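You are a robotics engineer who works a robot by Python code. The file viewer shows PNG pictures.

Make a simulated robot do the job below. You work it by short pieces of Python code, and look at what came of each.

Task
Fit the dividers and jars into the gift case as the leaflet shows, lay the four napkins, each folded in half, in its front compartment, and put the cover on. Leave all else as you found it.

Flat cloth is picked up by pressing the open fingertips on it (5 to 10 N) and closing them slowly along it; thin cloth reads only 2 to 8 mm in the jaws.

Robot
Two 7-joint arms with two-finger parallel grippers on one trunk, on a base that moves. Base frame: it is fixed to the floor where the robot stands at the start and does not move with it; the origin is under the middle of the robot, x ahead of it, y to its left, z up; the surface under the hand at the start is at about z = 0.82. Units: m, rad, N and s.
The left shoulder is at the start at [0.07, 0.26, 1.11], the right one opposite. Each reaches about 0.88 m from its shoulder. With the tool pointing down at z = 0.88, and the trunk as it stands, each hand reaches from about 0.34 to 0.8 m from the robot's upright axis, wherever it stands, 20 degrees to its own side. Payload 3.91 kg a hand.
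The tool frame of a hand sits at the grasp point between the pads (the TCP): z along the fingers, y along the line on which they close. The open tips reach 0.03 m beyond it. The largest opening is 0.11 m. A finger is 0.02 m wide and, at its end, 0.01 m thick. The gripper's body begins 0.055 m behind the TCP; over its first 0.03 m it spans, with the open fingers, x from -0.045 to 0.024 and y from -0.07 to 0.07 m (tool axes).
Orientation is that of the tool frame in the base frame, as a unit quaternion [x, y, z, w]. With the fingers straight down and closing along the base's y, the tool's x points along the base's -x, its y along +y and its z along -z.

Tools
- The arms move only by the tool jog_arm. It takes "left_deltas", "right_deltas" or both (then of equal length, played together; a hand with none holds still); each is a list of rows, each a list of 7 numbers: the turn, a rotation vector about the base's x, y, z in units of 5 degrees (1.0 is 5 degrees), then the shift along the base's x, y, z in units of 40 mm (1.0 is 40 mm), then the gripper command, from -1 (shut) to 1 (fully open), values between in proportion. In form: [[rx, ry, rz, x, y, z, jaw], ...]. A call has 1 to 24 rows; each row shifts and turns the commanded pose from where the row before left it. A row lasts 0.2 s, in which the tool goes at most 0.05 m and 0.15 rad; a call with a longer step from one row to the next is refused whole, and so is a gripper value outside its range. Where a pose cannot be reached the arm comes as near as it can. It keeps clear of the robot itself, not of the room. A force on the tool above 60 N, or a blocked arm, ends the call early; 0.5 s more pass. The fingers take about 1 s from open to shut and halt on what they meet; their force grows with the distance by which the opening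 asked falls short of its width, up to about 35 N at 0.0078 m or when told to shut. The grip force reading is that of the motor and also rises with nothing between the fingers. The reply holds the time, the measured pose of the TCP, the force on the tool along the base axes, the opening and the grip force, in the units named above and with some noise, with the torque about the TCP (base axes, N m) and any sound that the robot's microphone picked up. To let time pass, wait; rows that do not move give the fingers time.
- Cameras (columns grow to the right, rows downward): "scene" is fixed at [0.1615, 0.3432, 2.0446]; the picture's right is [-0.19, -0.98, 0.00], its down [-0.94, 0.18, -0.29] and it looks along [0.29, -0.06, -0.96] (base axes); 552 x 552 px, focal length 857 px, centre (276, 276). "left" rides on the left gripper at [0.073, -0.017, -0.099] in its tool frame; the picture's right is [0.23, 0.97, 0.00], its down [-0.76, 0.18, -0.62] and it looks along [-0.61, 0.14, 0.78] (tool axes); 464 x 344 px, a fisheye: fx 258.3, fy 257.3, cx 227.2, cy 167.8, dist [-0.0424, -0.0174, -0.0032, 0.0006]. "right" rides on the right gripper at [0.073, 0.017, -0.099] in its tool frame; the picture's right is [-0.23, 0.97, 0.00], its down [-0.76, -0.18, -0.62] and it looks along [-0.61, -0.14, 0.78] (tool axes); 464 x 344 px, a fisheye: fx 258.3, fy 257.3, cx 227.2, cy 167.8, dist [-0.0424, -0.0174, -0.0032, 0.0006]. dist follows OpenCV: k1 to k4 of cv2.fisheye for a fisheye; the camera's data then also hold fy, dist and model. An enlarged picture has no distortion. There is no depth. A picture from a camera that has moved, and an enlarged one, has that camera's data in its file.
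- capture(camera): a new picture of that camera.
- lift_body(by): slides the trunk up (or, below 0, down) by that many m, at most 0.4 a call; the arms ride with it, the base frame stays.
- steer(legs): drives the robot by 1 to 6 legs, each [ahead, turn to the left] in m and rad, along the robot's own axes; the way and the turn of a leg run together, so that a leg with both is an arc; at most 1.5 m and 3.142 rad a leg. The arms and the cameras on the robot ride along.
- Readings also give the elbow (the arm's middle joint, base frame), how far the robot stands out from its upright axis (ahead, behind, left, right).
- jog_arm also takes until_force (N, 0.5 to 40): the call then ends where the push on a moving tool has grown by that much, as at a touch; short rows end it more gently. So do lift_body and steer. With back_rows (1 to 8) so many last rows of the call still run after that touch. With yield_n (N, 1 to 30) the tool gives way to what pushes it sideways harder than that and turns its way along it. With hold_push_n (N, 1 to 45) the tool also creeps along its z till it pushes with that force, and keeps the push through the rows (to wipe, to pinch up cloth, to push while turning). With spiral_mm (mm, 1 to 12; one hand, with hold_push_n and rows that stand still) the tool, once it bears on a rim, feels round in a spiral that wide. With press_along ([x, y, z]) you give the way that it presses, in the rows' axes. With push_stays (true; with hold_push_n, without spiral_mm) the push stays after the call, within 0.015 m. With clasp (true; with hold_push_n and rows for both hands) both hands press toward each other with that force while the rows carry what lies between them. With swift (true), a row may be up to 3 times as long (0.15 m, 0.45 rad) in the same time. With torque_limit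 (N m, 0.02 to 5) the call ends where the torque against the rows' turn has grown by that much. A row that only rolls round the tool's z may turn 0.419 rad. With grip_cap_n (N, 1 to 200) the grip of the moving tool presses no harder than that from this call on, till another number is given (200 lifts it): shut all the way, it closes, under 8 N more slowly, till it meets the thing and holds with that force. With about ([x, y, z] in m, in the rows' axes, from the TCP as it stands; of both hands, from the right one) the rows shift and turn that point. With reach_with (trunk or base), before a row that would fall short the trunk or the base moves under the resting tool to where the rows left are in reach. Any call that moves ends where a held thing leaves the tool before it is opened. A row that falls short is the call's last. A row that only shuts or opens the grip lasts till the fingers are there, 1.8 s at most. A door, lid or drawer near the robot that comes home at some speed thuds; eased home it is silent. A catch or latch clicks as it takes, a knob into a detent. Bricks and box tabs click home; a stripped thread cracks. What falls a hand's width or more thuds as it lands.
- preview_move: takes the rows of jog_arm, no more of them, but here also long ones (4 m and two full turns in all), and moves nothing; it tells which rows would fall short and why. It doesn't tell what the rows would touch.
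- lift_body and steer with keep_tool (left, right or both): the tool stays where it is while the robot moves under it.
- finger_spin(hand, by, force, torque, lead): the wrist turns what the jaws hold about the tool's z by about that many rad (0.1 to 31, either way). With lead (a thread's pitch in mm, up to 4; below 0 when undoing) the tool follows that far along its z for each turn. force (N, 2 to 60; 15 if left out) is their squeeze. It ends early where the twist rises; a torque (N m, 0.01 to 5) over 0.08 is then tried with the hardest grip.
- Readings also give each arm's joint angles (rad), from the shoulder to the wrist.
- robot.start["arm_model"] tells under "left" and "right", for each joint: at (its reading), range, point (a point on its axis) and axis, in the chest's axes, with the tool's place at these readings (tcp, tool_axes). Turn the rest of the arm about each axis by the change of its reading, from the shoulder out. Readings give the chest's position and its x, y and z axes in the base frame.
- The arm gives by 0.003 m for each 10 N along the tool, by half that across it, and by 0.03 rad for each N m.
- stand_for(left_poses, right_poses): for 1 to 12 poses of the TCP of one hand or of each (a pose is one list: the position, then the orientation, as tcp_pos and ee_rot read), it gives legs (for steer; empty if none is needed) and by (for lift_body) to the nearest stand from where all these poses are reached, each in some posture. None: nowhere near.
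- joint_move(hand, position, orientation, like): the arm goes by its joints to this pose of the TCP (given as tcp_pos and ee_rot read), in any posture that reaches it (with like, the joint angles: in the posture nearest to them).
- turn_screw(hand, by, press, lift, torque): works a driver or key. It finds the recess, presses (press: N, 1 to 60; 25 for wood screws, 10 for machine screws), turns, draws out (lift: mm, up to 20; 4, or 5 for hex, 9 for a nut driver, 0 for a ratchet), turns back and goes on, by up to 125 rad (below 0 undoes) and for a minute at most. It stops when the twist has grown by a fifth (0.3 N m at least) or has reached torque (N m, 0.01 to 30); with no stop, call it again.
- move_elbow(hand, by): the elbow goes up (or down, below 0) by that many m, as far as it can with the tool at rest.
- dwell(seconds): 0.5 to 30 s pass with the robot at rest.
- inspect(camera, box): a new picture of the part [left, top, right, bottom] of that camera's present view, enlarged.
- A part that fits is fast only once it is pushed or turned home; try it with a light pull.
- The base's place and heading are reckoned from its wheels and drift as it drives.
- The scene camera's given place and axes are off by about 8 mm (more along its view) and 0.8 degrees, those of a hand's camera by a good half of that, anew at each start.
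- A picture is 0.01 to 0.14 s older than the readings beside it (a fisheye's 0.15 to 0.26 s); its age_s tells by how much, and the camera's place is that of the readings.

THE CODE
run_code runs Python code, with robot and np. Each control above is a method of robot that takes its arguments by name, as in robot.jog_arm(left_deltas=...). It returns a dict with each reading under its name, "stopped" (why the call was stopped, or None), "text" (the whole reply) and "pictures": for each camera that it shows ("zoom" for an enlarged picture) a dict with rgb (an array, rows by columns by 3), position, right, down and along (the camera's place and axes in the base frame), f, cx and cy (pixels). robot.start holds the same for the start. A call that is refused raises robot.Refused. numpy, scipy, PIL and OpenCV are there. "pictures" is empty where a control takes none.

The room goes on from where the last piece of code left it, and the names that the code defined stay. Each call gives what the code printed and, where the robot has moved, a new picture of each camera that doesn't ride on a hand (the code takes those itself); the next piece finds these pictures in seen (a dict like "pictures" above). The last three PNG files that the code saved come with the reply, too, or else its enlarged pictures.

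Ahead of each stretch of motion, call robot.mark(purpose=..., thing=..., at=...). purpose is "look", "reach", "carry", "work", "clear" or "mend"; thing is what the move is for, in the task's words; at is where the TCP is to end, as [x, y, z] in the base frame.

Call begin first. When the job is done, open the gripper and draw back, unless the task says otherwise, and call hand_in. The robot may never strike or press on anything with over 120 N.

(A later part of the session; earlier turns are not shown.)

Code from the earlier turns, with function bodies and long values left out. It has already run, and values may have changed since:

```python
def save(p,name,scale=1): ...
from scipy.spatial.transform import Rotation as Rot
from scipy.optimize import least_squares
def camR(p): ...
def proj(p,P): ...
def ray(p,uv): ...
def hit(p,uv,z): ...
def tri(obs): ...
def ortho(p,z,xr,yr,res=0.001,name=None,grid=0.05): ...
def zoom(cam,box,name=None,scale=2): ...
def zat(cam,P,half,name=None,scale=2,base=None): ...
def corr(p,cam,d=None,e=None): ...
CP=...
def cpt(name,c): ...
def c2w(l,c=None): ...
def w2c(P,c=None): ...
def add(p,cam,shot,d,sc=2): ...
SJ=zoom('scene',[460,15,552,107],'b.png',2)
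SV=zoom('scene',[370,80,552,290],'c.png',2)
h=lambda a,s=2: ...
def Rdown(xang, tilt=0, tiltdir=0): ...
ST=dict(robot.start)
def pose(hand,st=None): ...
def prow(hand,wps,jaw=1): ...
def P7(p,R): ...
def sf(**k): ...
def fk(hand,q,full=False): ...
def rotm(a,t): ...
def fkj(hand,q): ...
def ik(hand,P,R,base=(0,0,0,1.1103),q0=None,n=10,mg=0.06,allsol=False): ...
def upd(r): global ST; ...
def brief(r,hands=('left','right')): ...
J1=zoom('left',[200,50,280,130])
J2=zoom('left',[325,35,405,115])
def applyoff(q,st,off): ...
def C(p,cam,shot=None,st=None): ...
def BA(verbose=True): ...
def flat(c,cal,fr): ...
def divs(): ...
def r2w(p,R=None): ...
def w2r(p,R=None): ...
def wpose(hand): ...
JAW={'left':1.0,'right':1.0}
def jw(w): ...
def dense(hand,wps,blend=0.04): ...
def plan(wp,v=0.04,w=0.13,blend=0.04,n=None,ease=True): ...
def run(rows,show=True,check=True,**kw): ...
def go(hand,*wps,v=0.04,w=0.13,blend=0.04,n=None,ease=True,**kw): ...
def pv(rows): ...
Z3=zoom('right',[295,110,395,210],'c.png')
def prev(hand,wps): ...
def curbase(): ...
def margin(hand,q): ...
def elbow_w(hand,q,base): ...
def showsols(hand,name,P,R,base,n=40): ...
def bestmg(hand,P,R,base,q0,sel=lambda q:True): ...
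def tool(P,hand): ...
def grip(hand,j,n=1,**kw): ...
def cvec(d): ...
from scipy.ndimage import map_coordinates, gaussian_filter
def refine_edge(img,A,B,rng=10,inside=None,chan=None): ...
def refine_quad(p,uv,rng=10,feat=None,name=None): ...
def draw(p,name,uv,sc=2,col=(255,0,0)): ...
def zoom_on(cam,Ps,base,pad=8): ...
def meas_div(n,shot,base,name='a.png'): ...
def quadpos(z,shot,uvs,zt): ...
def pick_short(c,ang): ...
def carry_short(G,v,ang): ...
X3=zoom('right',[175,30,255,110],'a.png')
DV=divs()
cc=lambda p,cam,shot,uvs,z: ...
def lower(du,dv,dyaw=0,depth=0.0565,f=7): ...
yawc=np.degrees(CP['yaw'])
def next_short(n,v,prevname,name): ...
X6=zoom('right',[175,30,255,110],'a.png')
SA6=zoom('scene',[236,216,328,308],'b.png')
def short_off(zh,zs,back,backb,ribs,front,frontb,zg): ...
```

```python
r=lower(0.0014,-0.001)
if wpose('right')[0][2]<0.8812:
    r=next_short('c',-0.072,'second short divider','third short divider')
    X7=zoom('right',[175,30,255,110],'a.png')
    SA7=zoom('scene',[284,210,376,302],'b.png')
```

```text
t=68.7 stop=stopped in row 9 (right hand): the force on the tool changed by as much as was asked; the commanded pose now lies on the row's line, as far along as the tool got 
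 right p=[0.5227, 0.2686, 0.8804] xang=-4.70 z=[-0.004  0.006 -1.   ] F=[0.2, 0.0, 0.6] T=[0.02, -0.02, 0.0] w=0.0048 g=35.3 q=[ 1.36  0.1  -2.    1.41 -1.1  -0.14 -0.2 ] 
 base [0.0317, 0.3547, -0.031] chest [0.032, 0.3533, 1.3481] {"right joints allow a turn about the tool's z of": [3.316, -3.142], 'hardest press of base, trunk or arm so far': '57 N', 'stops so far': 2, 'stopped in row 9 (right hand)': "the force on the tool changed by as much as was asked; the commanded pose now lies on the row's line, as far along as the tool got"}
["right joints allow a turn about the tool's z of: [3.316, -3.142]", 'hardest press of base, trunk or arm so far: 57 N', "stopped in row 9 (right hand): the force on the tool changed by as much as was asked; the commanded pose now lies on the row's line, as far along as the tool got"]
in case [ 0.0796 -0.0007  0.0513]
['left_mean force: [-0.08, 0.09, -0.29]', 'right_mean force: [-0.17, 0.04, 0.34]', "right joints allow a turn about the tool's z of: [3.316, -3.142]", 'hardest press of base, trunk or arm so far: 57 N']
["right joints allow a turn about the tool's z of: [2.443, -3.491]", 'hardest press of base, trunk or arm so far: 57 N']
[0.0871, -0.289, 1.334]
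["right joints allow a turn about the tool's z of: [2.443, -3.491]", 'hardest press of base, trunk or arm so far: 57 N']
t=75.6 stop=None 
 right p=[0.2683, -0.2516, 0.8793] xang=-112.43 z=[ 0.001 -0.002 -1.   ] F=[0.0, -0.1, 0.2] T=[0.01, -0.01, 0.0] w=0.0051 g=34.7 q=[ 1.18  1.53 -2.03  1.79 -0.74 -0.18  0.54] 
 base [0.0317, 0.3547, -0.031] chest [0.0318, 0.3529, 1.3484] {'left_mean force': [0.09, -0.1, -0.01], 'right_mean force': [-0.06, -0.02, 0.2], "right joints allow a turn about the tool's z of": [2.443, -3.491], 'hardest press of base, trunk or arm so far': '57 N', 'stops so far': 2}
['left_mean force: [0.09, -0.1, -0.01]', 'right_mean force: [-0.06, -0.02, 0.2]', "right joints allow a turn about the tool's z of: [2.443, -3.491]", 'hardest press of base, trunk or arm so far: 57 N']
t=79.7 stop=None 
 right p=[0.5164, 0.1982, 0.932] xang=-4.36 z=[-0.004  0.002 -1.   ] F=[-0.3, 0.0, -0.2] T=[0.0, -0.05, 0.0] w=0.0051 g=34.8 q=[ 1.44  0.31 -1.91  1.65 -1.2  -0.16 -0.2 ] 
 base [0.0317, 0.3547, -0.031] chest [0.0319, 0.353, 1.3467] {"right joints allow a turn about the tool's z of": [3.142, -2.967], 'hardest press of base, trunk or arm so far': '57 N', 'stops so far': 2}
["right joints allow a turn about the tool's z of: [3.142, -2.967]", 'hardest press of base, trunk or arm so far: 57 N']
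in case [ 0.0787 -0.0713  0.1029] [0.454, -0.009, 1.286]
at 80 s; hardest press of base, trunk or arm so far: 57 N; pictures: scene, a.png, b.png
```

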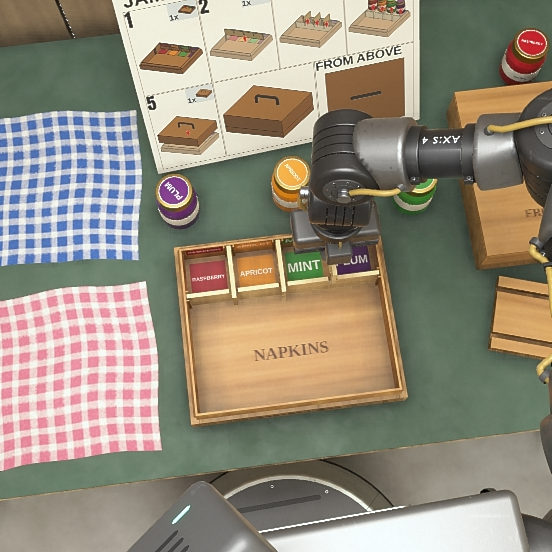

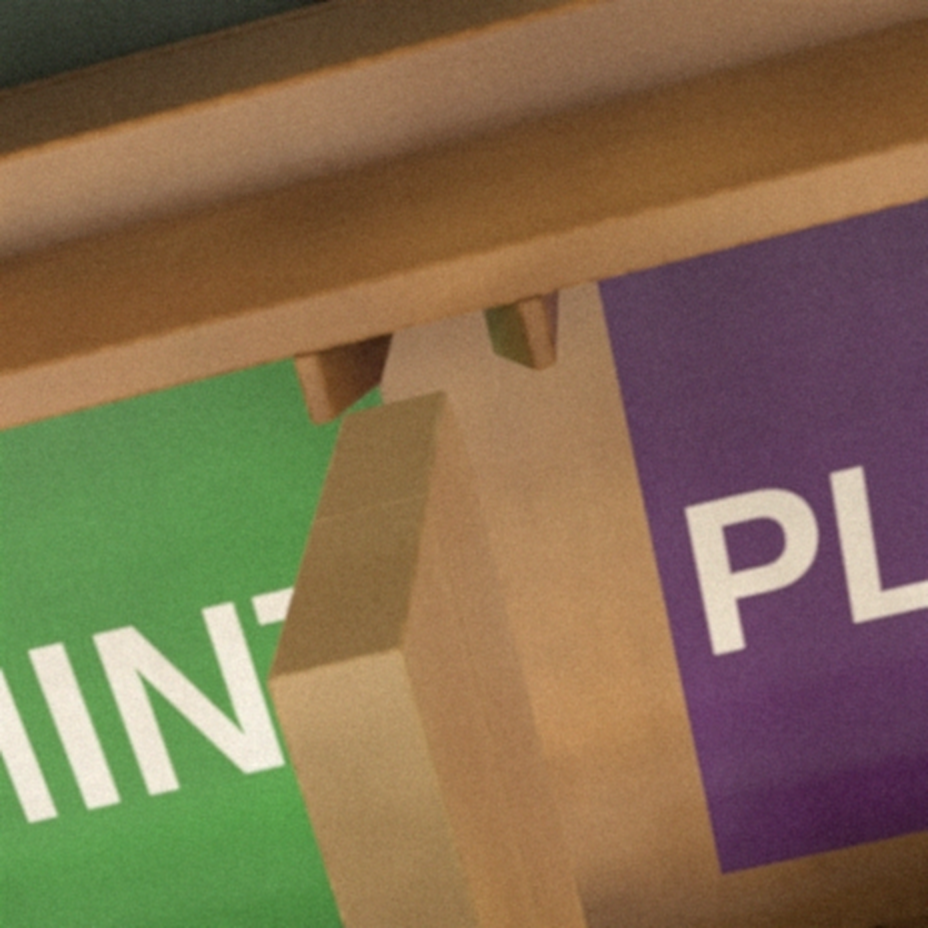

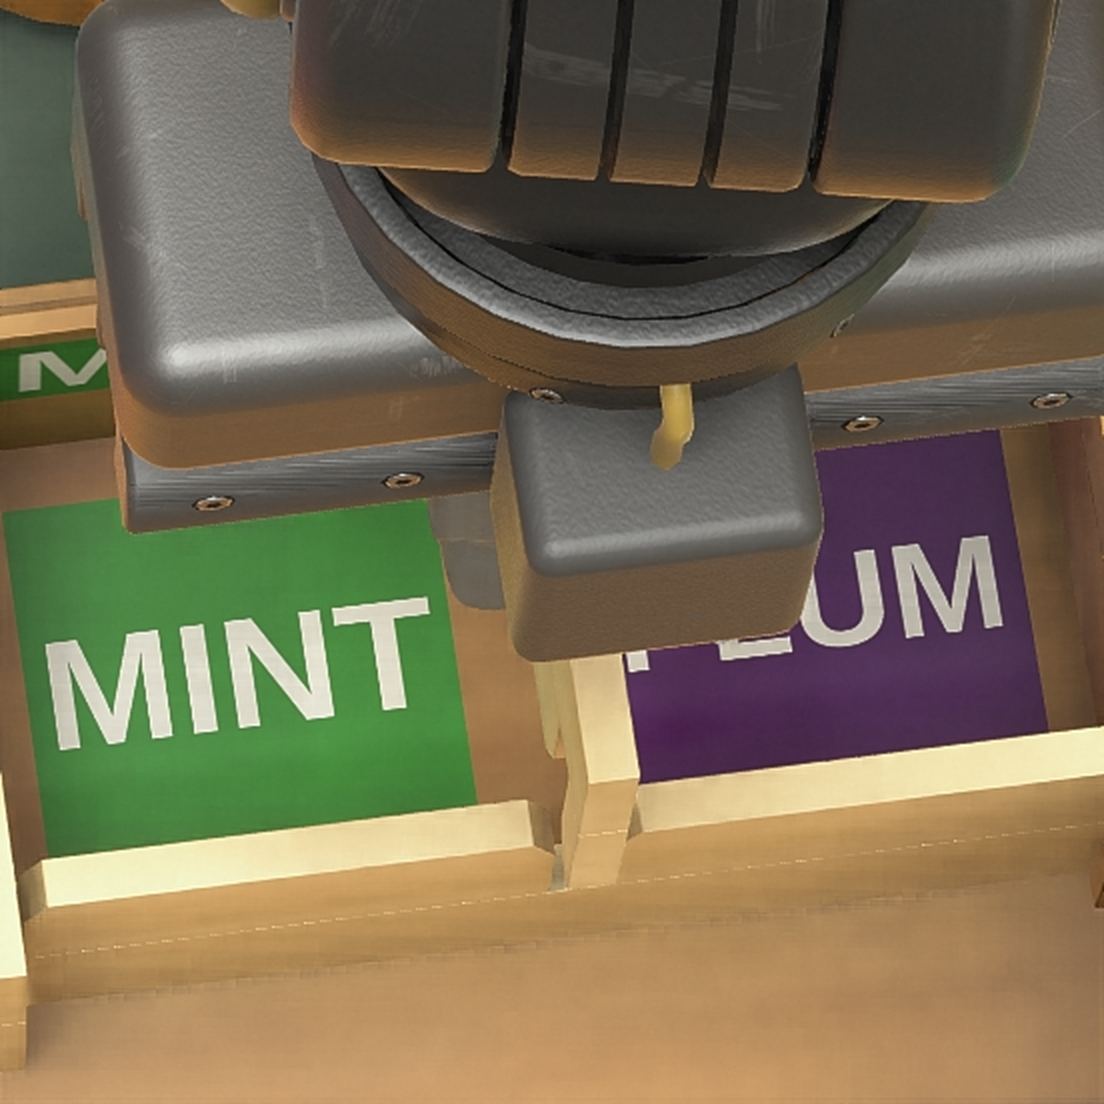

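```python
short_off(X7,SA7,[(268,678),(402,648)],[(343,414),(444,391)],[(319,421),(543,368)],[(587,784),(638,778)],[(569,887),(617,882)],0.8793)
```

```text
back top [ 0.1176 -0.0704  0.0961] back low [ 0.1177 -0.0704  0.0561] rib tips [ 0.1147 -0.071   0.0432]
front top [ 0.0392 -0.0706  0.0961] front bottom [ 0.0389 -0.0707  0.0531]
at 80 s; hardest press of base, trunk or arm so far: 57 N; pictures: none, as the robot has not moved
```

```python
r=lower(0.0,-0.001)
JP=zoom('scene',[132,155,224,247],'a.png',1.5); JA=zoom('scene',[246,138,338,230],'b.png',1.5)
X8=robot.capture(camera='right')['pictures']['right']; save(X8,'c.png',2)
```

```text
t=82.8 stop=stopped in row 9 (right hand): the force on the tool changed by as much as was asked; the commanded pose now lies on the row's line, as far along as the tool got 
 right p=[0.517, 0.1973, 0.8794] xang=-4.36 z=[-0.004  0.004 -1.   ] F=[-0.3, 0.2, 0.2] T=[0.01, -0.06, 0.01] w=0.0051 g=34.7 q=[ 1.34  0.29 -1.95  1.53 -1.12 -0.2  -0.29] 
 base [0.0317, 0.3547, -0.031] chest [0.032, 0.3531, 1.3466] {"right joints allow a turn about the tool's z of": [3.316, -2.967], 'hardest press of base, trunk or arm so far': '57 N', 'stops so far': 2, 'stopped in row 9 (right hand)': "the force on the tool changed by as much as was asked; the commanded pose now lies on the row's line, as far along as the tool got"}
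["right joints allow a turn about the tool's z of: [3.316, -2.967]", 'hardest press of base, trunk or arm so far: 57 N', "stopped in row 9 (right hand): the force on the tool changed by as much as was asked; the commanded pose now lies on the row's line, as far along as the tool got"]
in case [ 0.0794 -0.0722  0.0503]
at 83 s; hardest press of base, trunk or arm so far: 57 N; pictures: scene, a.png, b.png, c.png
```

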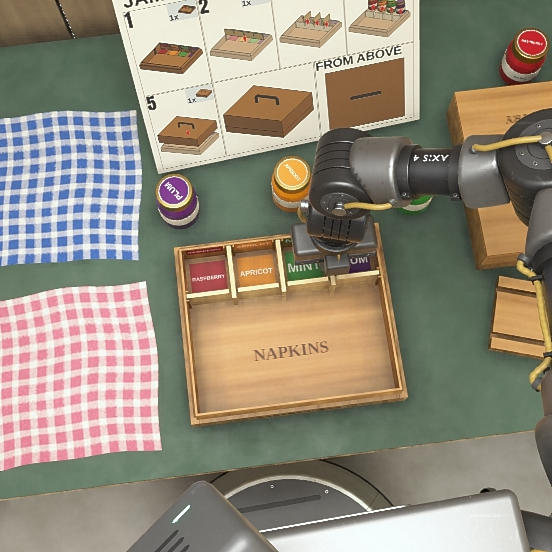

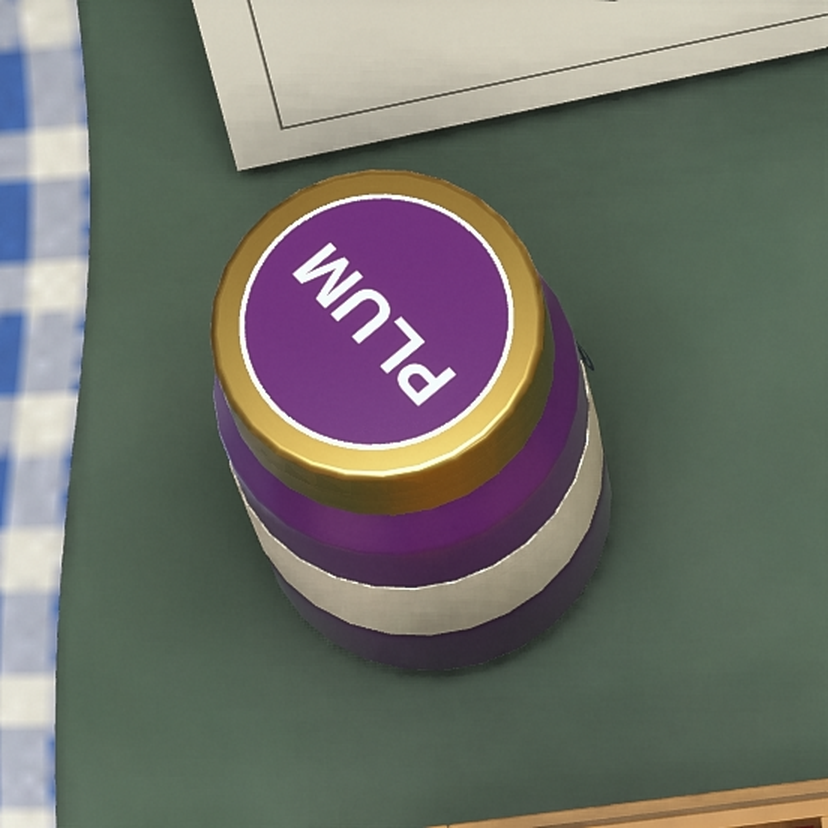

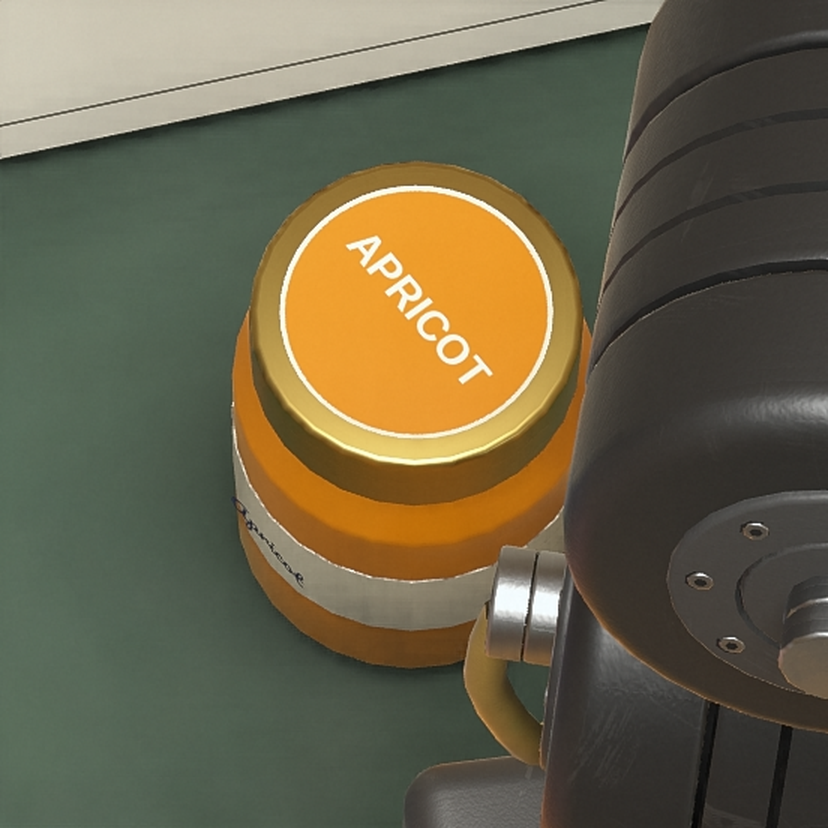

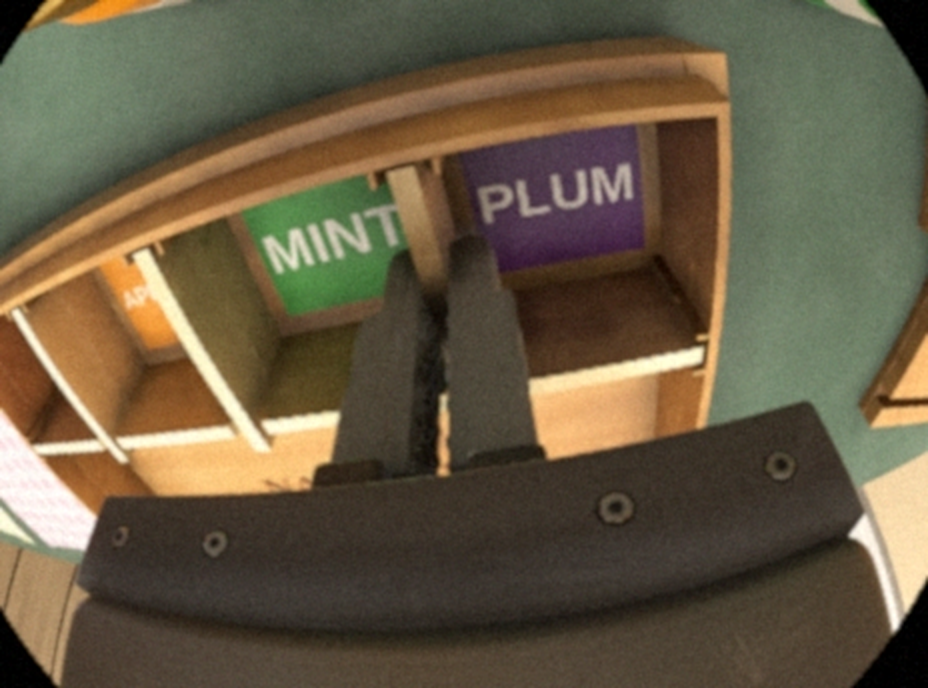

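```python
def ring(p,cam,shot,c0,r0=0.021):
    q=C(p,cam,shot); c=np.array(c0,float); img=gaussian_filter(np.asarray(p['rgb'],float).min(2),0.7)
    for rng in (0.005,0.003,0.0015):
        P=[]
        for a in np.linspace(0,2*np.pi,60,endpoint=False):
            rs=np.arange(r0-rng,r0+rng,0.0001); X=c+np.c_[rs*np.cos(a),rs*np.sin(a),0*rs]; uv=proj(q,X)-0.5
            if uv.min()<0 or uv.max()>img.shape[0]-1: continue
            P.append(X[map_coordinates(img,[uv[:,1],uv[:,0]],order=1).argmax()])
        P=np.array(P); f=least_squares(lambda k:np.hypot(P[:,0]-k[0],P[:,1]-k[1])-k[2],[c[0],c[1],r0],loss='cauchy',f_scale=0.0003)
        c[:2]=f.x[:2]; r0=f.x[2]
    return c,r0,np.median(np.abs(f.fun))
JZ=0.906; JAR={}
for n,lst in dict(plum=[(JP,'scene',None,h((377,321),1.5)),(Z3,'right','r3',h((749,751))),(J2,'left','l1',None)],apricot=[(JA,'scene',None,h((416,311),1.5)),(J1,'left','l1',None)],mint=[(SV,'scene',None,h((405,502)))],raspberry=[(SJ,'scene',None,h((864,332)))]).items():
    ob=[]; c=None
    for p,cam,shot,uv in lst:
        c0=hit(C(p,cam,shot),uv,JZ) if uv is not None else c
        c,rr,e=ring(p,cam,shot,c0); ob.append((C(p,cam,shot),proj(C(p,cam,shot),c))); print(n,cam,c.round(4),round(rr,4),round(e,5))
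        JAR.setdefault(n,c.copy())
    if len(ob)>1: print('  tri',tri(ob))
q=C(JP,'scene'); print('lid dia',np.linalg.norm(hit(q,h((211,335),1.5),JZ-.001)-hit(q,h((547,318),1.5),JZ-.001)),'body r',np.linalg.norm((hit(q,h((435,671),1.5),0.824)-JAR['plum'])[:2]),'lid bottom',[np.linalg.norm((hit(q,h((395,516),1.5),z)-JAR['plum'])[:2]).round(4) for z in (0.895,0.89,0.885)])
```

```text
plum scene [0.6511 0.4096 0.906 ] 0.0216 0.0
plum right [0.6546 0.4086 0.906 ] 0.0219 9e-05
plum left [0.6513 0.4113 0.906 ] 0.0218 7e-05
  tri (array([0.64982533, 0.4095091 , 0.90925587]), [0.00010303613333271085, 0.00021061527218570365, 0.00013974761260238848])
apricot scene [0.6448 0.236  0.906 ] 0.0217 0.0
apricot left [0.645  0.2363 0.906 ] 0.0218 1e-05
  tri (array([0.6417373 , 0.23674986, 0.91345138]), [8.87727802019547e-06, 8.877278020300963e-06])
mint scene [0.604  0.0566 0.906 ] 0.0216 9e-05
raspberry scene [ 0.782  -0.1636  0.906 ] 0.0216 1e-05
lid dia 0.054113859268847306 body r 0.03068572534001519 lid bottom [np.float64(0.0294), np.float64(0.0275), np.float64(0.0255)]
at 83 s; hardest press of base, trunk or arm so far: 57 N; pictures: none, as the robot has not moved
```

```python
JAR=dict(plum=np.array([0.6499,0.4095,0.909]),apricot=np.array([0.6436,0.2363,0.909]),mint=np.array([0.6028,0.0574,0.909]),raspberry=np.array([0.7803,-0.1622,0.909]))
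CELL=dict(raspberry=0.108,apricot=0.036,mint=-0.036,plum=-0.108)
def Rj(phi,tilt): return Rdown(phi,tilt,phi)
seeds=[np.array(s) for s in ([1.34,0.29,-1.95,1.53,-1.12,-0.2,-0.29],[1.6,0.2,-1.95,1.2,-1.12,-0.4,-0.29],[1.6,0.5,-2.0,0.7,-1.0,0.2,-0.5])]
B0=curbase()
for z in (1.15,1.2,1.25):
    b=B0[:3]+(z,); print('trunk',z)
    for n,tl,f1,f2 in (('mint',0,-4,-4),('apricot',0,-4,-4),('apricot',15,10,10),('plum',25,25,5),('raspberry',35,-20,25),('raspberry',28,-20,25)):
        out=[]
        for P,R in ((JAR[n]+[0,0,0.008],Rj(f1,tl)),(JAR[n]+[0,0,0.08],Rj(f1,tl)),(c2w((0.086,CELL[n],0.094)),Rj(f2,tl)),(c2w((0.086,CELL[n],0.19)),Rj(f2,tl))):
            o=bestmg('right',P,R,b,seeds,lambda q:q[1]<1.57 and q[2]<-1.0); out.append(None if o is None else (o[0],o[1].round(1).tolist()))
        print('  ',n,tl,[o and o[0] for o in out],out[0],out[2])
```

```text
trunk 1.15
   mint 0 [0.3, 0.3, 0.4, 0.4] (0.3, [1.9, 0.5, -2.2, 1.5, -1.2, 0.3, -0.5]) (0.4, [2.0, 0.2, -2.1, 1.8, -1.1, 0.3, 0.1])
   apricot 0 [0.3, 0.3, 0.4, 0.4] (0.3, [1.9, 0.1, -2.1, 1.2, -1.2, 0.5, -0.4]) (0.4, [2.0, 0.0, -2.0, 1.7, -1.1, 0.3, 0.1])
   apricot 15 [0.4, 0.4, 0.4, 0.4] (0.4, [1.9, 0.2, -2.0, 1.5, -1.1, 0.1, -0.4]) (0.4, [2.0, 0.1, -2.0, 1.9, -1.1, -0.0, 0.0])
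   plum 25 [0.3, 0.3, 0.2, 0.2] (0.3, [1.7, -0.1, -1.8, 1.3, -1.1, -0.1, -0.7]) (0.2, [1.9, 0.5, -1.9, 2.2, -1.3, -0.4, 0.0])
   raspberry 35 [0.5, 0.5, 0.3, 0.4] (0.5, [1.7, 0.6, -2.0, 0.9, -0.9, -0.1, -1.0]) (0.3, [1.8, 0.0, -1.8, 2.0, -1.2, -0.5, -0.1])
   raspberry 28 [0.5, 0.4, 0.3, 0.4] (0.5, [1.7, 0.5, -2.0, 0.6, -1.0, 0.2, -1.0]) (0.3, [1.8, 0.0, -1.8, 1.9, -1.2, -0.3, -0.2])
trunk 1.2
   mint 0 [0.3, 0.3, 0.4, 0.4] (0.3, [1.8, 0.5, -2.1, 1.5, -1.2, 0.2, -0.5]) (0.4, [1.9, 0.2, -2.1, 1.8, -1.1, 0.2, 0.0])
   apricot 0 [0.3, 0.3, 0.4, 0.4] (0.3, [1.8, 0.1, -2.1, 1.2, -1.2, 0.4, -0.4]) (0.4, [1.8, 0.0, -2.1, 1.7, -1.1, 0.2, 0.1])
   apricot 15 [0.4, 0.4, 0.4, 0.4] (0.4, [1.7, 0.2, -2.0, 1.5, -1.1, -0.0, -0.5]) (0.4, [1.8, 0.0, -2.0, 1.9, -1.1, -0.1, 0.0])
   plum 25 [0.3, 0.3, 0.3, 0.2] (0.3, [1.6, -0.1, -1.9, 1.3, -1.0, -0.2, -0.7]) (0.3, [1.8, 0.4, -2.0, 2.2, -1.2, -0.5, 0.0])
   raspberry 35 [0.5, 0.5, 0.3, 0.4] (0.5, [1.6, 0.6, -2.0, 0.8, -0.8, -0.1, -1.0]) (0.3, [1.7, 0.0, -1.9, 1.9, -1.2, -0.6, -0.2])
   raspberry 28 [0.5, 0.4, 0.3, 0.3] (0.5, [1.6, 0.5, -2.0, 0.5, -0.9, 0.2, -1.0]) (0.3, [1.7, 0.0, -1.8, 1.8, -1.2, -0.4, -0.2])
trunk 1.25
   mint 0 [0.4, 0.3, 0.4, 0.4] (0.4, [1.7, 0.5, -2.2, 1.5, -1.1, 0.2, -0.5]) (0.4, [1.7, 0.2, -2.1, 1.7, -1.1, 0.1, 0.0])
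   apricot 0 [0.4, 0.3, 0.4, 0.4] (0.4, [1.7, 0.0, -2.2, 1.1, -1.1, 0.3, -0.4]) (0.4, [1.7, 0.0, -2.1, 1.6, -1.1, 0.1, 0.1])
   apricot 15 [0.4, 0.4, 0.4, 0.4] (0.4, [1.6, 0.2, -2.0, 1.4, -1.1, -0.1, -0.6]) (0.4, [1.7, 0.0, -2.1, 1.8, -1.1, -0.2, -0.0])
   plum 25 [0.3, 0.3, 0.3, 0.2] (0.3, [1.5, -0.1, -1.9, 1.2, -1.0, -0.2, -0.7]) (0.3, [1.6, 0.5, -2.0, 2.1, -1.2, -0.6, -0.1])
   raspberry 35 [0.5, 0.5, 0.4, 0.3] (0.5, [1.5, 0.6, -2.0, 0.7, -0.7, -0.0, -1.0]) (0.4, [1.6, 0.0, -1.9, 1.8, -1.1, -0.7, -0.3])
   raspberry 28 [0.4, 0.5, 0.3, 0.3] (0.4, [1.5, 0.4, -2.1, 0.4, -0.8, 0.2, -1.0]) (0.3, [1.6, 0.0, -1.9, 1.8, -1.1, -0.5, -0.3])
at 83 s; hardest press of base, trunk or arm so far: 57 N; pictures: none, as the robot has not moved
```

```python
p,R=wpose('right')
robot.mark(purpose='clear',thing='third short divider',at=[float(x) for x in p+[0,0,0.05]])
grip('right',jw(0.024),show=False)
g=JAR['mint']+[0,0,0.011]
robot.mark(purpose='reach',thing='mint jar',at=[float(x) for x in g])
r=go('right',(p+[0,0,0.035],R,jw(0.026)),(p+[0.005,-0.01,0.09],R,jw(0.05)),(g+[0,0,0.055],Rdown(yawc),jw(0.078)),blend=0.03)
r=upd(robot.lift_body(by=1.22-r['chest position'][2],keep_tool='right')); brief(r)
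X9=robot.capture(camera='right')['pictures']['right']; save(X9,'a.png',2)
zj=zoom_on('right',[JAR['mint']+d for d in ([.03,.03,0],[-.03,-.03,0],[.03,-.03,0],[-.03,.03,0])],X9,4)
print(ring(zj,'right',None,JAR['mint']),wpose('right')[0]); save(zj,'b.png',1.5)
```

```text
['left_mean force: [0.04, 0.1, -0.23]', 'right_mean force: [-0.01, 0.08, 0.25]', "right joints allow a turn about the tool's z of: [3.316, -2.967]", 'hardest press of base, trunk or arm so far: 57 N']
t=85.6 stop=None 
 right p=[0.6023, 0.0479, 0.9758] xang=-4.36 z=[ 0.008 -0.    -1.   ] F=[0.1, 0.0, -0.1] T=[0.0, 0.01, 0.01] w=0.0791 g=0.0 q=[ 1.55  0.53 -1.94  1.39 -1.18  0.04 -0.65] 
 base [0.0317, 0.3547, -0.031] chest [0.0318, 0.353, 1.3471] {"right joints allow a turn about the tool's z of": [3.665, -2.618], 'hardest press of base, trunk or arm so far': '57 N', 'stops so far': 2}
["right joints allow a turn about the tool's z of: [3.665, -2.618]", 'hardest press of base, trunk or arm so far: 57 N']
t=88.0 stop=None 
 left p=[0.3884, 0.7855, 1.1874] xang=178.05 z=[-0.    -0.002 -1.   ] F=[0.0, 0.0, 0.4] T=[-0.01, 0.01, 0.01] w=0.1099 g=0.0 q=[-0.02  2.34  0.23  2.21 -1.17  0.7   2.46]
 right p=[0.6026, 0.0482, 0.9759] xang=-4.36 z=[ 0.008 -0.    -1.   ] F=[0.0, 0.2, -0.1] T=[-0.03, -0.01, 0.01] w=0.0791 g=0.1 q=[ 1.78  0.56 -1.88  1.5  -1.38  0.18 -0.6 ] 
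 base [0.0317, 0.3547, -0.031] chest [0.0318, 0.3532, 1.2189] {'hardest press of base, trunk or arm so far': '57 N', 'stops so far': 2}
(array([0.60200641, 0.0576034 , 0.909     ]), np.float64(0.02162585872372581), np.float64(3.67593189830491e-06)) [0.60221388 0.05751492 0.9759    ]
at 88 s; hardest press of base, trunk or arm so far: 57 N; pictures: scene, a.png, b.png
```

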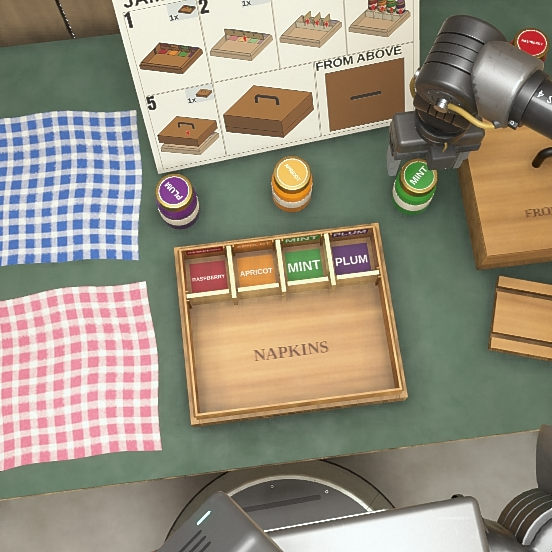

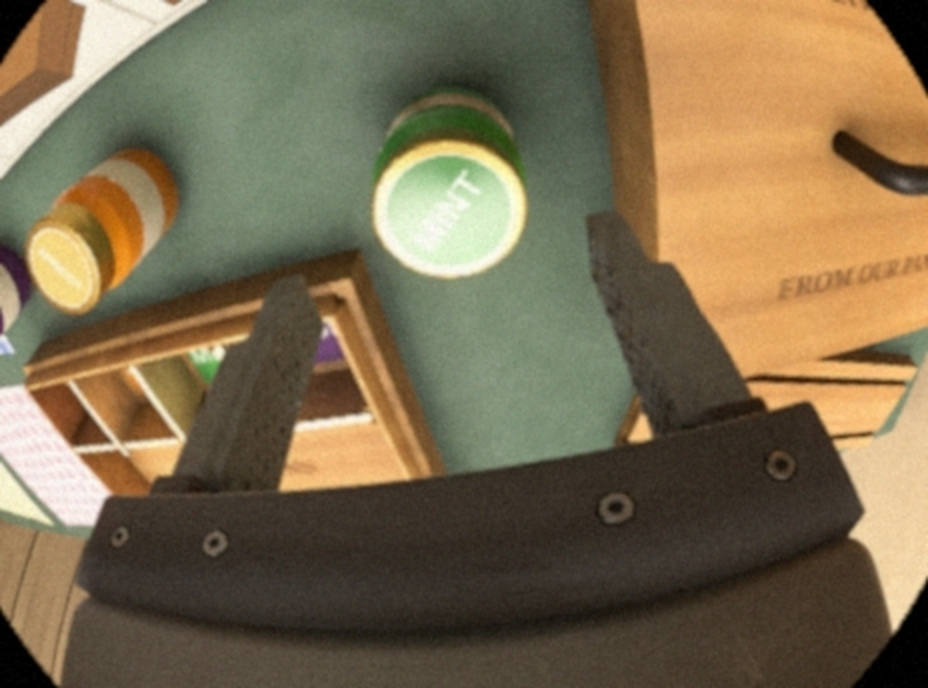

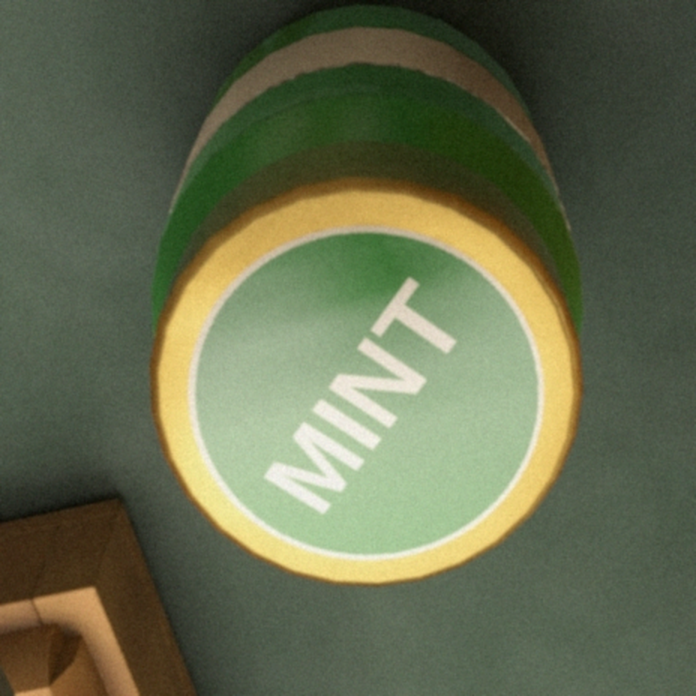

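```python
def quiet(f,*a,**k):
    import io,contextlib
    with contextlib.redirect_stdout(io.StringIO()) as b: r=f(*a,**k)
    t=b.getvalue()
    if r is None or 'NOT RUN' in t: print(t)
    return r
_run=run
def run(rows,show=True,check=True,**kw):
    N=len(next(iter(rows.values())))
    if check:
        t=robot.preview_move(**{h_+'_deltas':x[:24] for h_,x in rows.items()})['text']
        if 'every row is in reach' not in t: print('NOT RUN:',t); return None
    k=int(np.ceil(N/24)); m=int(np.ceil(N/k))
    for i in range(0,N,m):
        r=upd(robot.jog_arm(**{h_+'_deltas':x[i:i+m] for h_,x in rows.items()},**kw))
        for h_,x in rows.items(): JAW[h_]=x[i:i+m][-1][6]
        extra=[l for l in r['text'].split('\n') if l.split(':')[0] not in robot.start and not l.startswith(('stops so far','hardest press')) and 'joints allow' not in l and 'mean force' not in l]
        if extra: print(extra)
        if r['stopped']: break
    if show:
        for h_ in rows:
            p,R=wpose(h_); R=R.as_matrix()
            print('t=%.1f %s w-pos=%s xang=%.1f z=%s F=%s T=%s w=%.4f g=%.1f q=%s elbow=%s'%(r['time'],h_,p.round(4),np.degrees(np.arctan2(R[1,0],R[0,0])),R[:,2].round(3),r[h_+'_force'],r[h_+'_wrist_torque'],r[h_+'_grip_width'],r[h_+'_gripper_force'],np.round(r[h_+'_joint angles'],2),r[h_+'_elbow']))
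    return r
def jar_carry(n,c,Rg,Rp,off,via=()):
    # c: lid centre, off: TCP - lid centre at the grasp
    g=c+off
    r=go('right',(g,Rg,jw(0.072)),v=0.025,show=False)
    if r is None or r['stopped']: return
    r=grip('right',-1)
    if not 0.048<r['right_grip_width']<0.062: print('bad grip'); return
    o2=(Rp*Rg.inv()).apply(off); put=c2w((0.086,CELL[n],0.086))+o2
    robot.mark(purpose='carry',thing=n+' jar',at=[float(x) for x in put])
    return g,put
c=np.array([0.6022,0.0576,0.909]); Rg=Rdown(yawc)
g,put=jar_carry('mint',c,Rg,Rg,np.array([0,0,0.011]))
r=go('right',(g+[0,0,0.075],Rg),(put+[0,0,0.07],Rg),(put+[0,0,0.053],Rg),blend=0.035,v=0.035)
X10=robot.capture(camera='right')['pictures']['right']; save(X10,'a.png',2)
zs=zoom('scene',[260,205,352,297],'b.png',1.5)
```

```text
t=90.6 right w-pos=[0.6024 0.0575 0.9196] xang=-4.0 z=[-0.006  0.    -1.   ] F=[-0.2, -0.3, 0.4] T=[0.01, 0.01, 0.0] w=0.0527 g=34.6 q=[ 1.72  0.53 -2.01  1.47 -1.23  0.17 -0.59] elbow=[0.425, -0.089, 1.258]
t=93.1 right w-pos=[0.525  0.2413 0.9786] xang=-4.0 z=[ 0.004 -0.    -1.   ] F=[0.1, -0.2, -2.7] T=[0.01, 0.01, 0.0] w=0.0527 g=35.1 q=[ 1.86  0.23 -1.94  1.81 -1.22  0.21  0.03] elbow=[0.452, 0.018, 1.317]
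at 93 s; hardest press of base, trunk or arm so far: 57 N; pictures: scene, a.png, b.png
```

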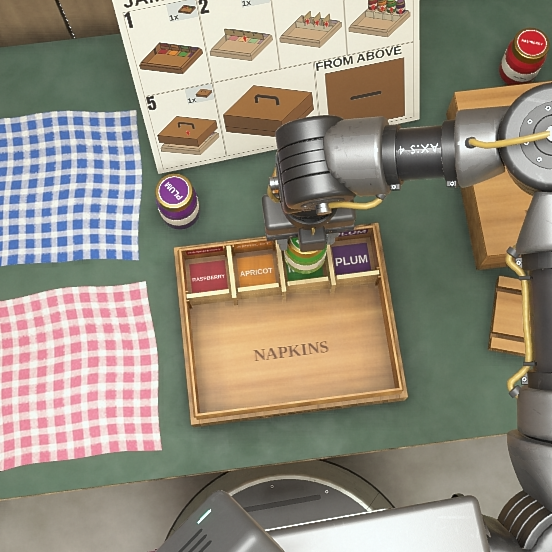

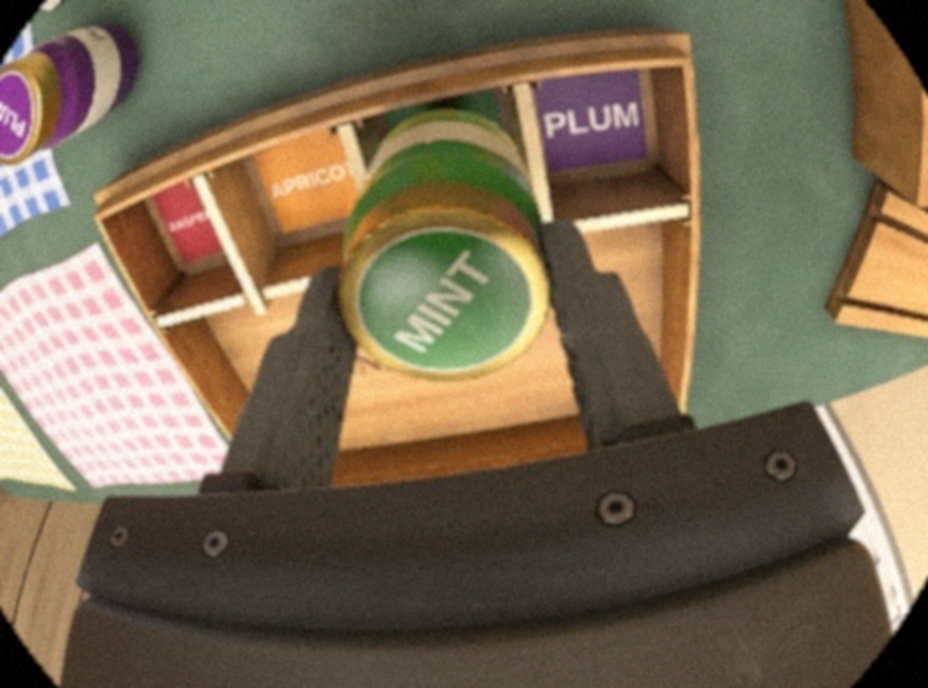

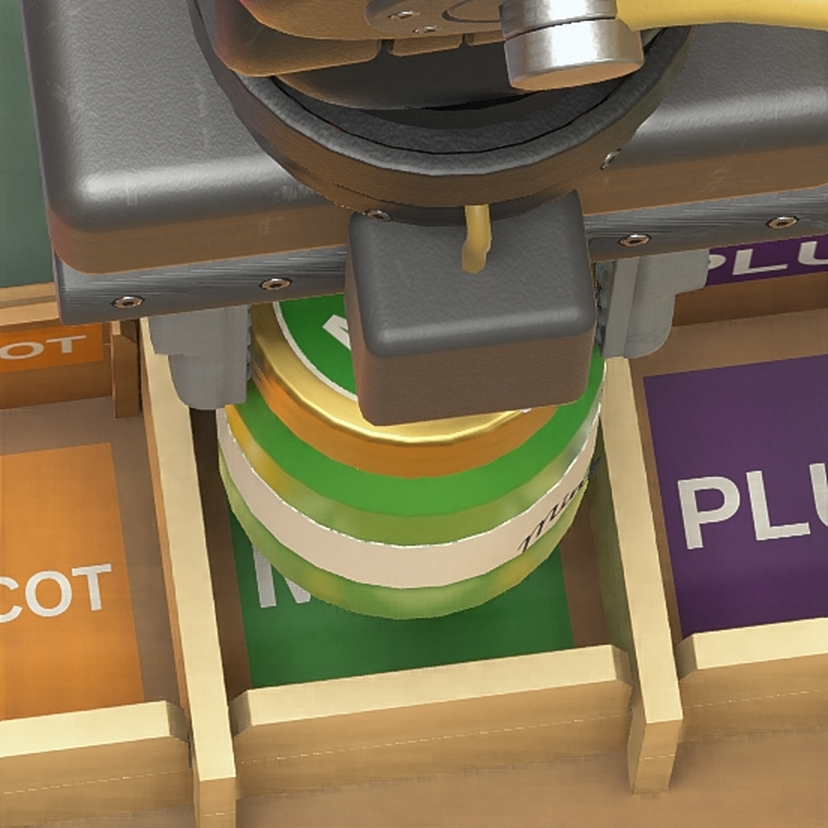

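```python
def foot(zs,uvs,zb,sc=1.5):
    X=np.array([w2c(hit(C(zs,'scene'),h(uv,sc),zb)) for uv in uvs]); f=least_squares(lambda k:np.hypot(X[:,0]-k[0],X[:,1]-k[1])-0.030,[0.086,X[:,1].mean()]); print('foot centre',f.x.round(4),f.fun.round(4)); return f.x
f=foot(zs,[(410,618),(300,582),(245,523),(520,577),(575,517)],0.8819)
def jar_down(n,f=None,dz=0.056):
    p,R=wpose('right'); d=cvec((0.086-f[0],CELL[n]-f[1],0)) if f is not None else np.zeros(3)
    return go('right',(p+d+[0,0,-0.005],R),(p+d+[0,0,-dz],R),v=0.01,blend=0.002,until_force=5)
if abs(f[0]-0.086)<0.004 and abs(f[1]+0.036)<0.004: r=jar_down('mint',f)
```

```text
foot centre [ 0.0892 -0.0369] [ 0.0005 -0.0001 -0.0002 -0.0004  0.    ]
["stopped in row 8 (right hand): the force on the tool changed by as much as was asked; the commanded pose now lies on the row's line, as far along as the tool got"]
t=96.1 right w-pos=[0.5221 0.243  0.9276] xang=-4.0 z=[ 0.002 -0.    -1.   ] F=[0.0, -0.1, -2.5] T=[0.02, 0.0, 0.0] w=0.0527 g=35.2 q=[ 1.76  0.22 -1.97  1.78 -1.18  0.11  0.02] elbow=[0.461, 0.023, 1.279]
at 96 s; hardest press of base, trunk or arm so far: 57 N; pictures: scene
```

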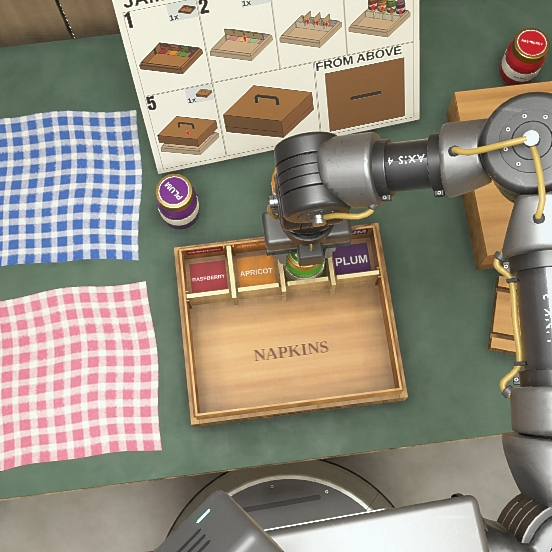

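```python
r=run({'right':[[0,0,0,0,0,-0.03,-1],[0,0,0,0,0,-0.025,-1],[0,0,0,0,0,0,-1]]},check=False)
zs=zoom('scene',[260,215,352,307],'b.png',1.5)
```

```text
t=96.8 right w-pos=[0.5219 0.2428 0.9276] xang=-4.0 z=[ 0.004 -0.    -1.   ] F=[-0.1, -0.7, 2.6] T=[0.02, 0.06, 0.01] w=0.0527 g=35.2 q=[ 1.76  0.22 -1.97  1.78 -1.18  0.11  0.02] elbow=[0.461, 0.022, 1.279]
at 97 s; hardest press of base, trunk or arm so far: 57 N; pictures: scene, b.png
```

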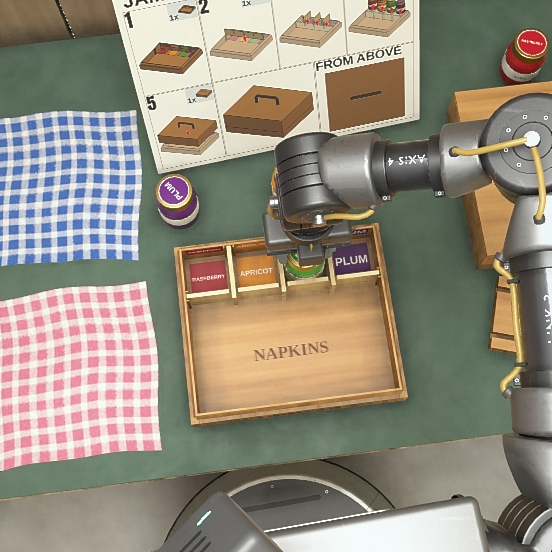

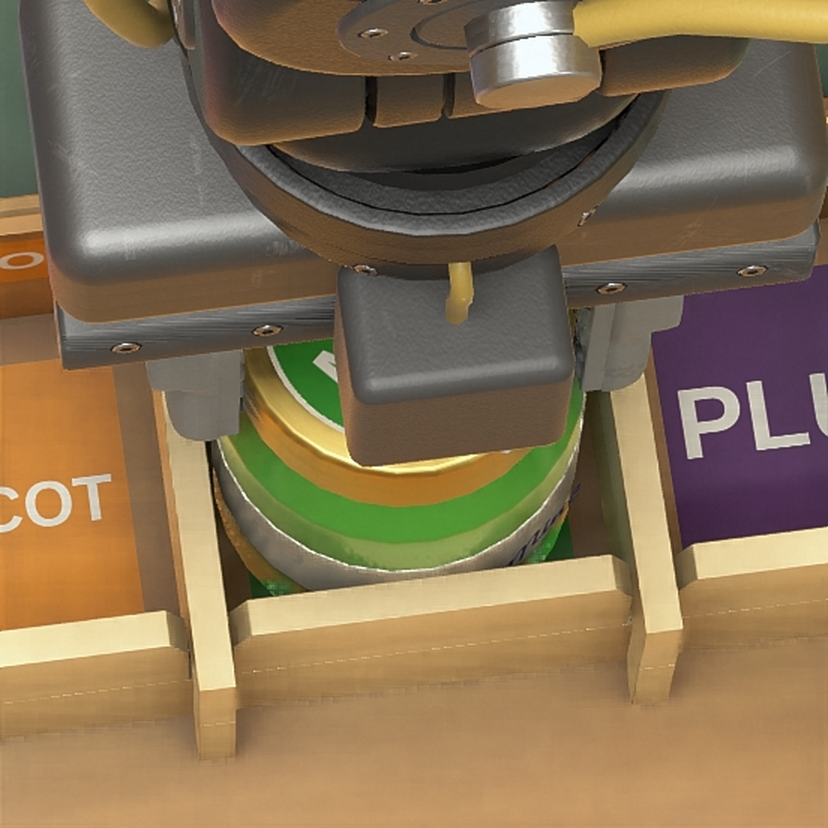

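```python
def jar_leave(n,nextn,c,Rg,off,via=(),up=0.055):
    p,R=wpose('right')
    robot.mark(purpose='clear',thing=n+' jar',at=[float(x) for x in p+[0,0,0.05]])
    grip('right',jw(0.061),show=False)
    robot.mark(purpose='reach',thing=nextn+' jar',at=[float(x) for x in c+off])
    r=go('right',(p+[0,0,0.03],R,jw(0.061)),(p+[0.01,0,0.06],R,jw(0.07)),*via,(c+off+[0,0,up],Rg,jw(0.076)),blend=0.025)
    if r is None or r['stopped']: return
    X=robot.capture(camera='right')['pictures']['right']
    zj=zoom_on('right',[c+d for d in ([.03,.03,0],[-.03,-.03,0],[.03,-.03,0],[-.03,.03,0])],X,4)
    o=ring(zj,'right',None,c); print('ring',o); save(X,'a.png',2)
    return o[0] if abs(o[1]-0.0216)<0.001 and np.linalg.norm(o[0]-c)<0.006 else None
off=np.array([0,0,0.0125])
c=jar_leave('mint','apricot',JAR['apricot'],Rg,off)
if c is not None:
    g,put=jar_carry('apricot',c,Rg,Rg,off); put=put+[0,0,0.002]
    r=go('right',(g+[0,0,0.075],Rg),(put+[0,0,0.068],Rg),(put+[0,0,0.052],Rg),blend=0.03,v=0.035)
    zs=zoom('scene',[212,212,304,304],'b.png',1.5)
```

```text
t=99.6 right w-pos=[0.6428 0.2363 0.9744] xang=-4.0 z=[-0.002 -0.008 -1.   ] F=[0.1, 0.1, 0.2] T=[-0.01, -0.01, 0.0] w=0.0757 g=0.0 q=[ 1.82  0.07 -2.06  1.18 -1.23  0.4  -0.41] elbow=[0.464, 0.077, 1.297]
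ring (array([0.64878098, 0.23661573, 0.909     ]), np.float64(0.021445892284042298), np.float64(4.293511688539461e-06))
t=102.2 right w-pos=[0.6491 0.2361 0.9217] xang=-4.3 z=[ 0. -0. -1.] F=[-0.6, -0.6, 0.4] T=[0.01, -0.03, 0.01] w=0.0527 g=35.0 q=[ 1.72  0.06 -2.09  1.12 -1.17  0.35 -0.43] elbow=[0.47, 0.083, 1.259]
t=104.3 right w-pos=[0.5299 0.3137 0.9814] xang=-3.8 z=[ 0.     0.002 -1.   ] F=[0.1, 0.0, -2.9] T=[0.0, -0.01, 0.0] w=0.0527 g=34.9 q=[ 1.87  0.05 -1.94  1.66 -1.19  0.27  0.08] elbow=[0.459, 0.089, 1.321]
at 104 s; hardest press of base, trunk or arm so far: 57 N; pictures: scene, a.png, b.png
```

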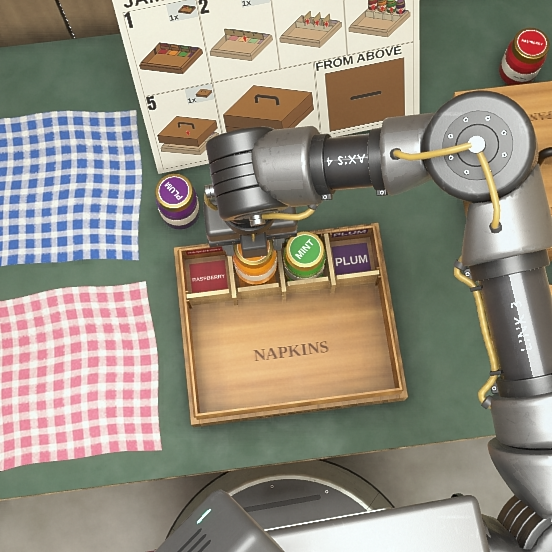

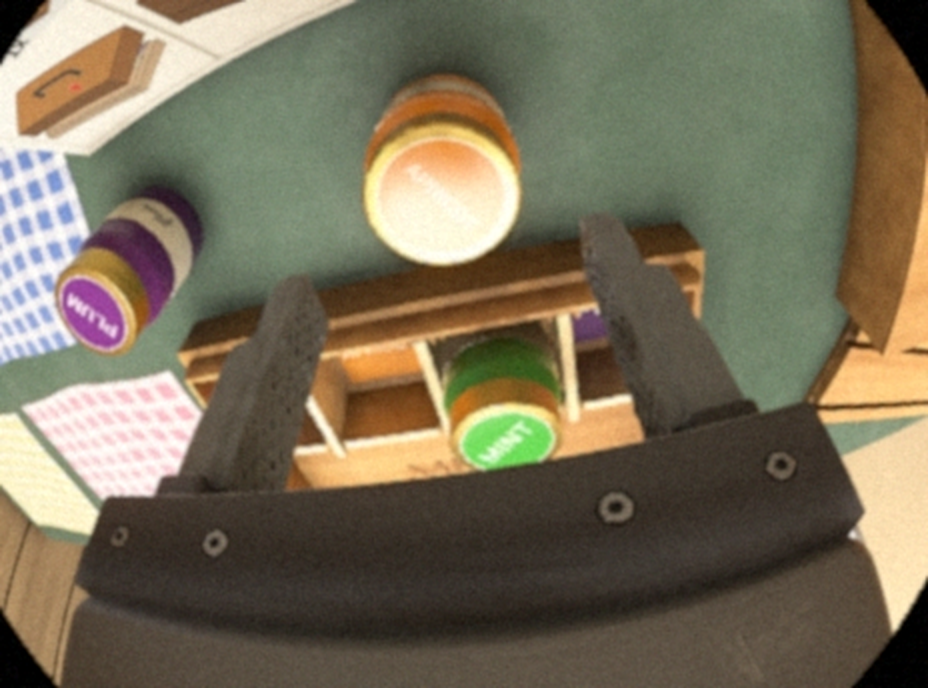

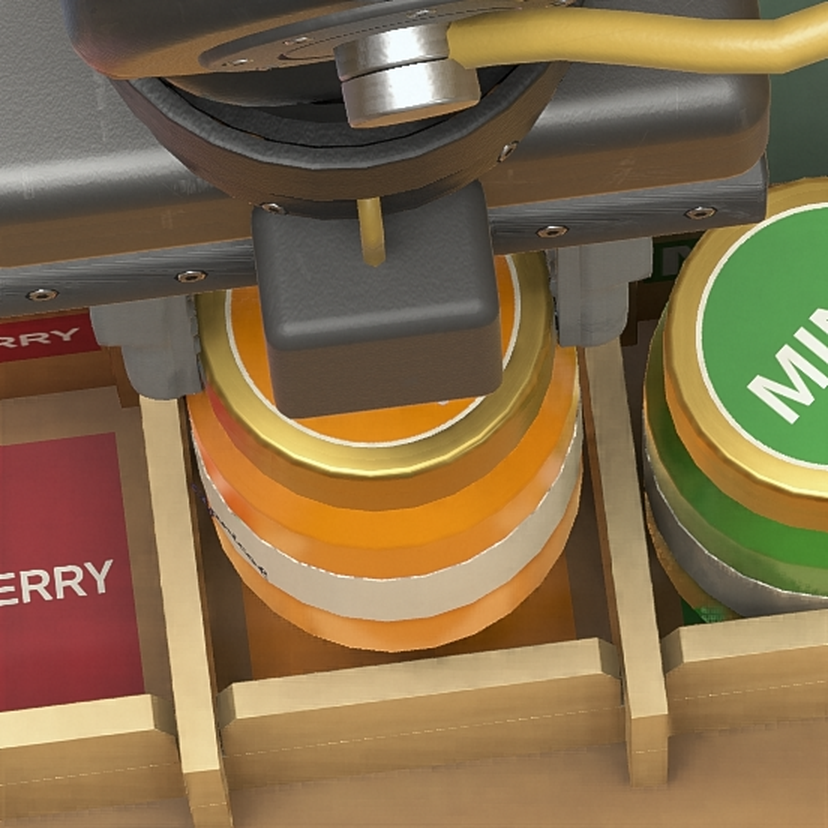

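```python
f=foot(zs,[(395,651),(290,620),(232,565),(500,611),(562,545)],0.8807)
print('lid',w2c(ring(zs,'scene',None,hit(C(zs,'scene'),h((373,315),1.5),0.9687))[0]).round(4))
if abs(f[0]-0.086)<0.007 and abs(f[1]-0.036)<0.004: r=jar_down('apricot',f+[-0.0005,0],0.055)
```

```text
foot centre [0.0829 0.0362] [ 0.0004 -0.0001 -0.     -0.0005  0.0002]
lid [0.081  0.0363 0.1396]
["stopped in row 8 (right hand): the force on the tool changed by as much as was asked; the commanded pose now lies on the row's line, as far along as the tool got"]
t=107.3 right w-pos=[0.5338 0.3131 0.9297] xang=-3.8 z=[ 0. -0. -1.] F=[0.1, 0.0, -2.3] T=[-0.01, -0.01, 0.01] w=0.0527 g=35.2 q=[ 1.77  0.03 -1.99  1.61 -1.15  0.18  0.04] elbow=[0.467, 0.094, 1.283]
at 107 s; hardest press of base, trunk or arm so far: 57 N; pictures: scene
```

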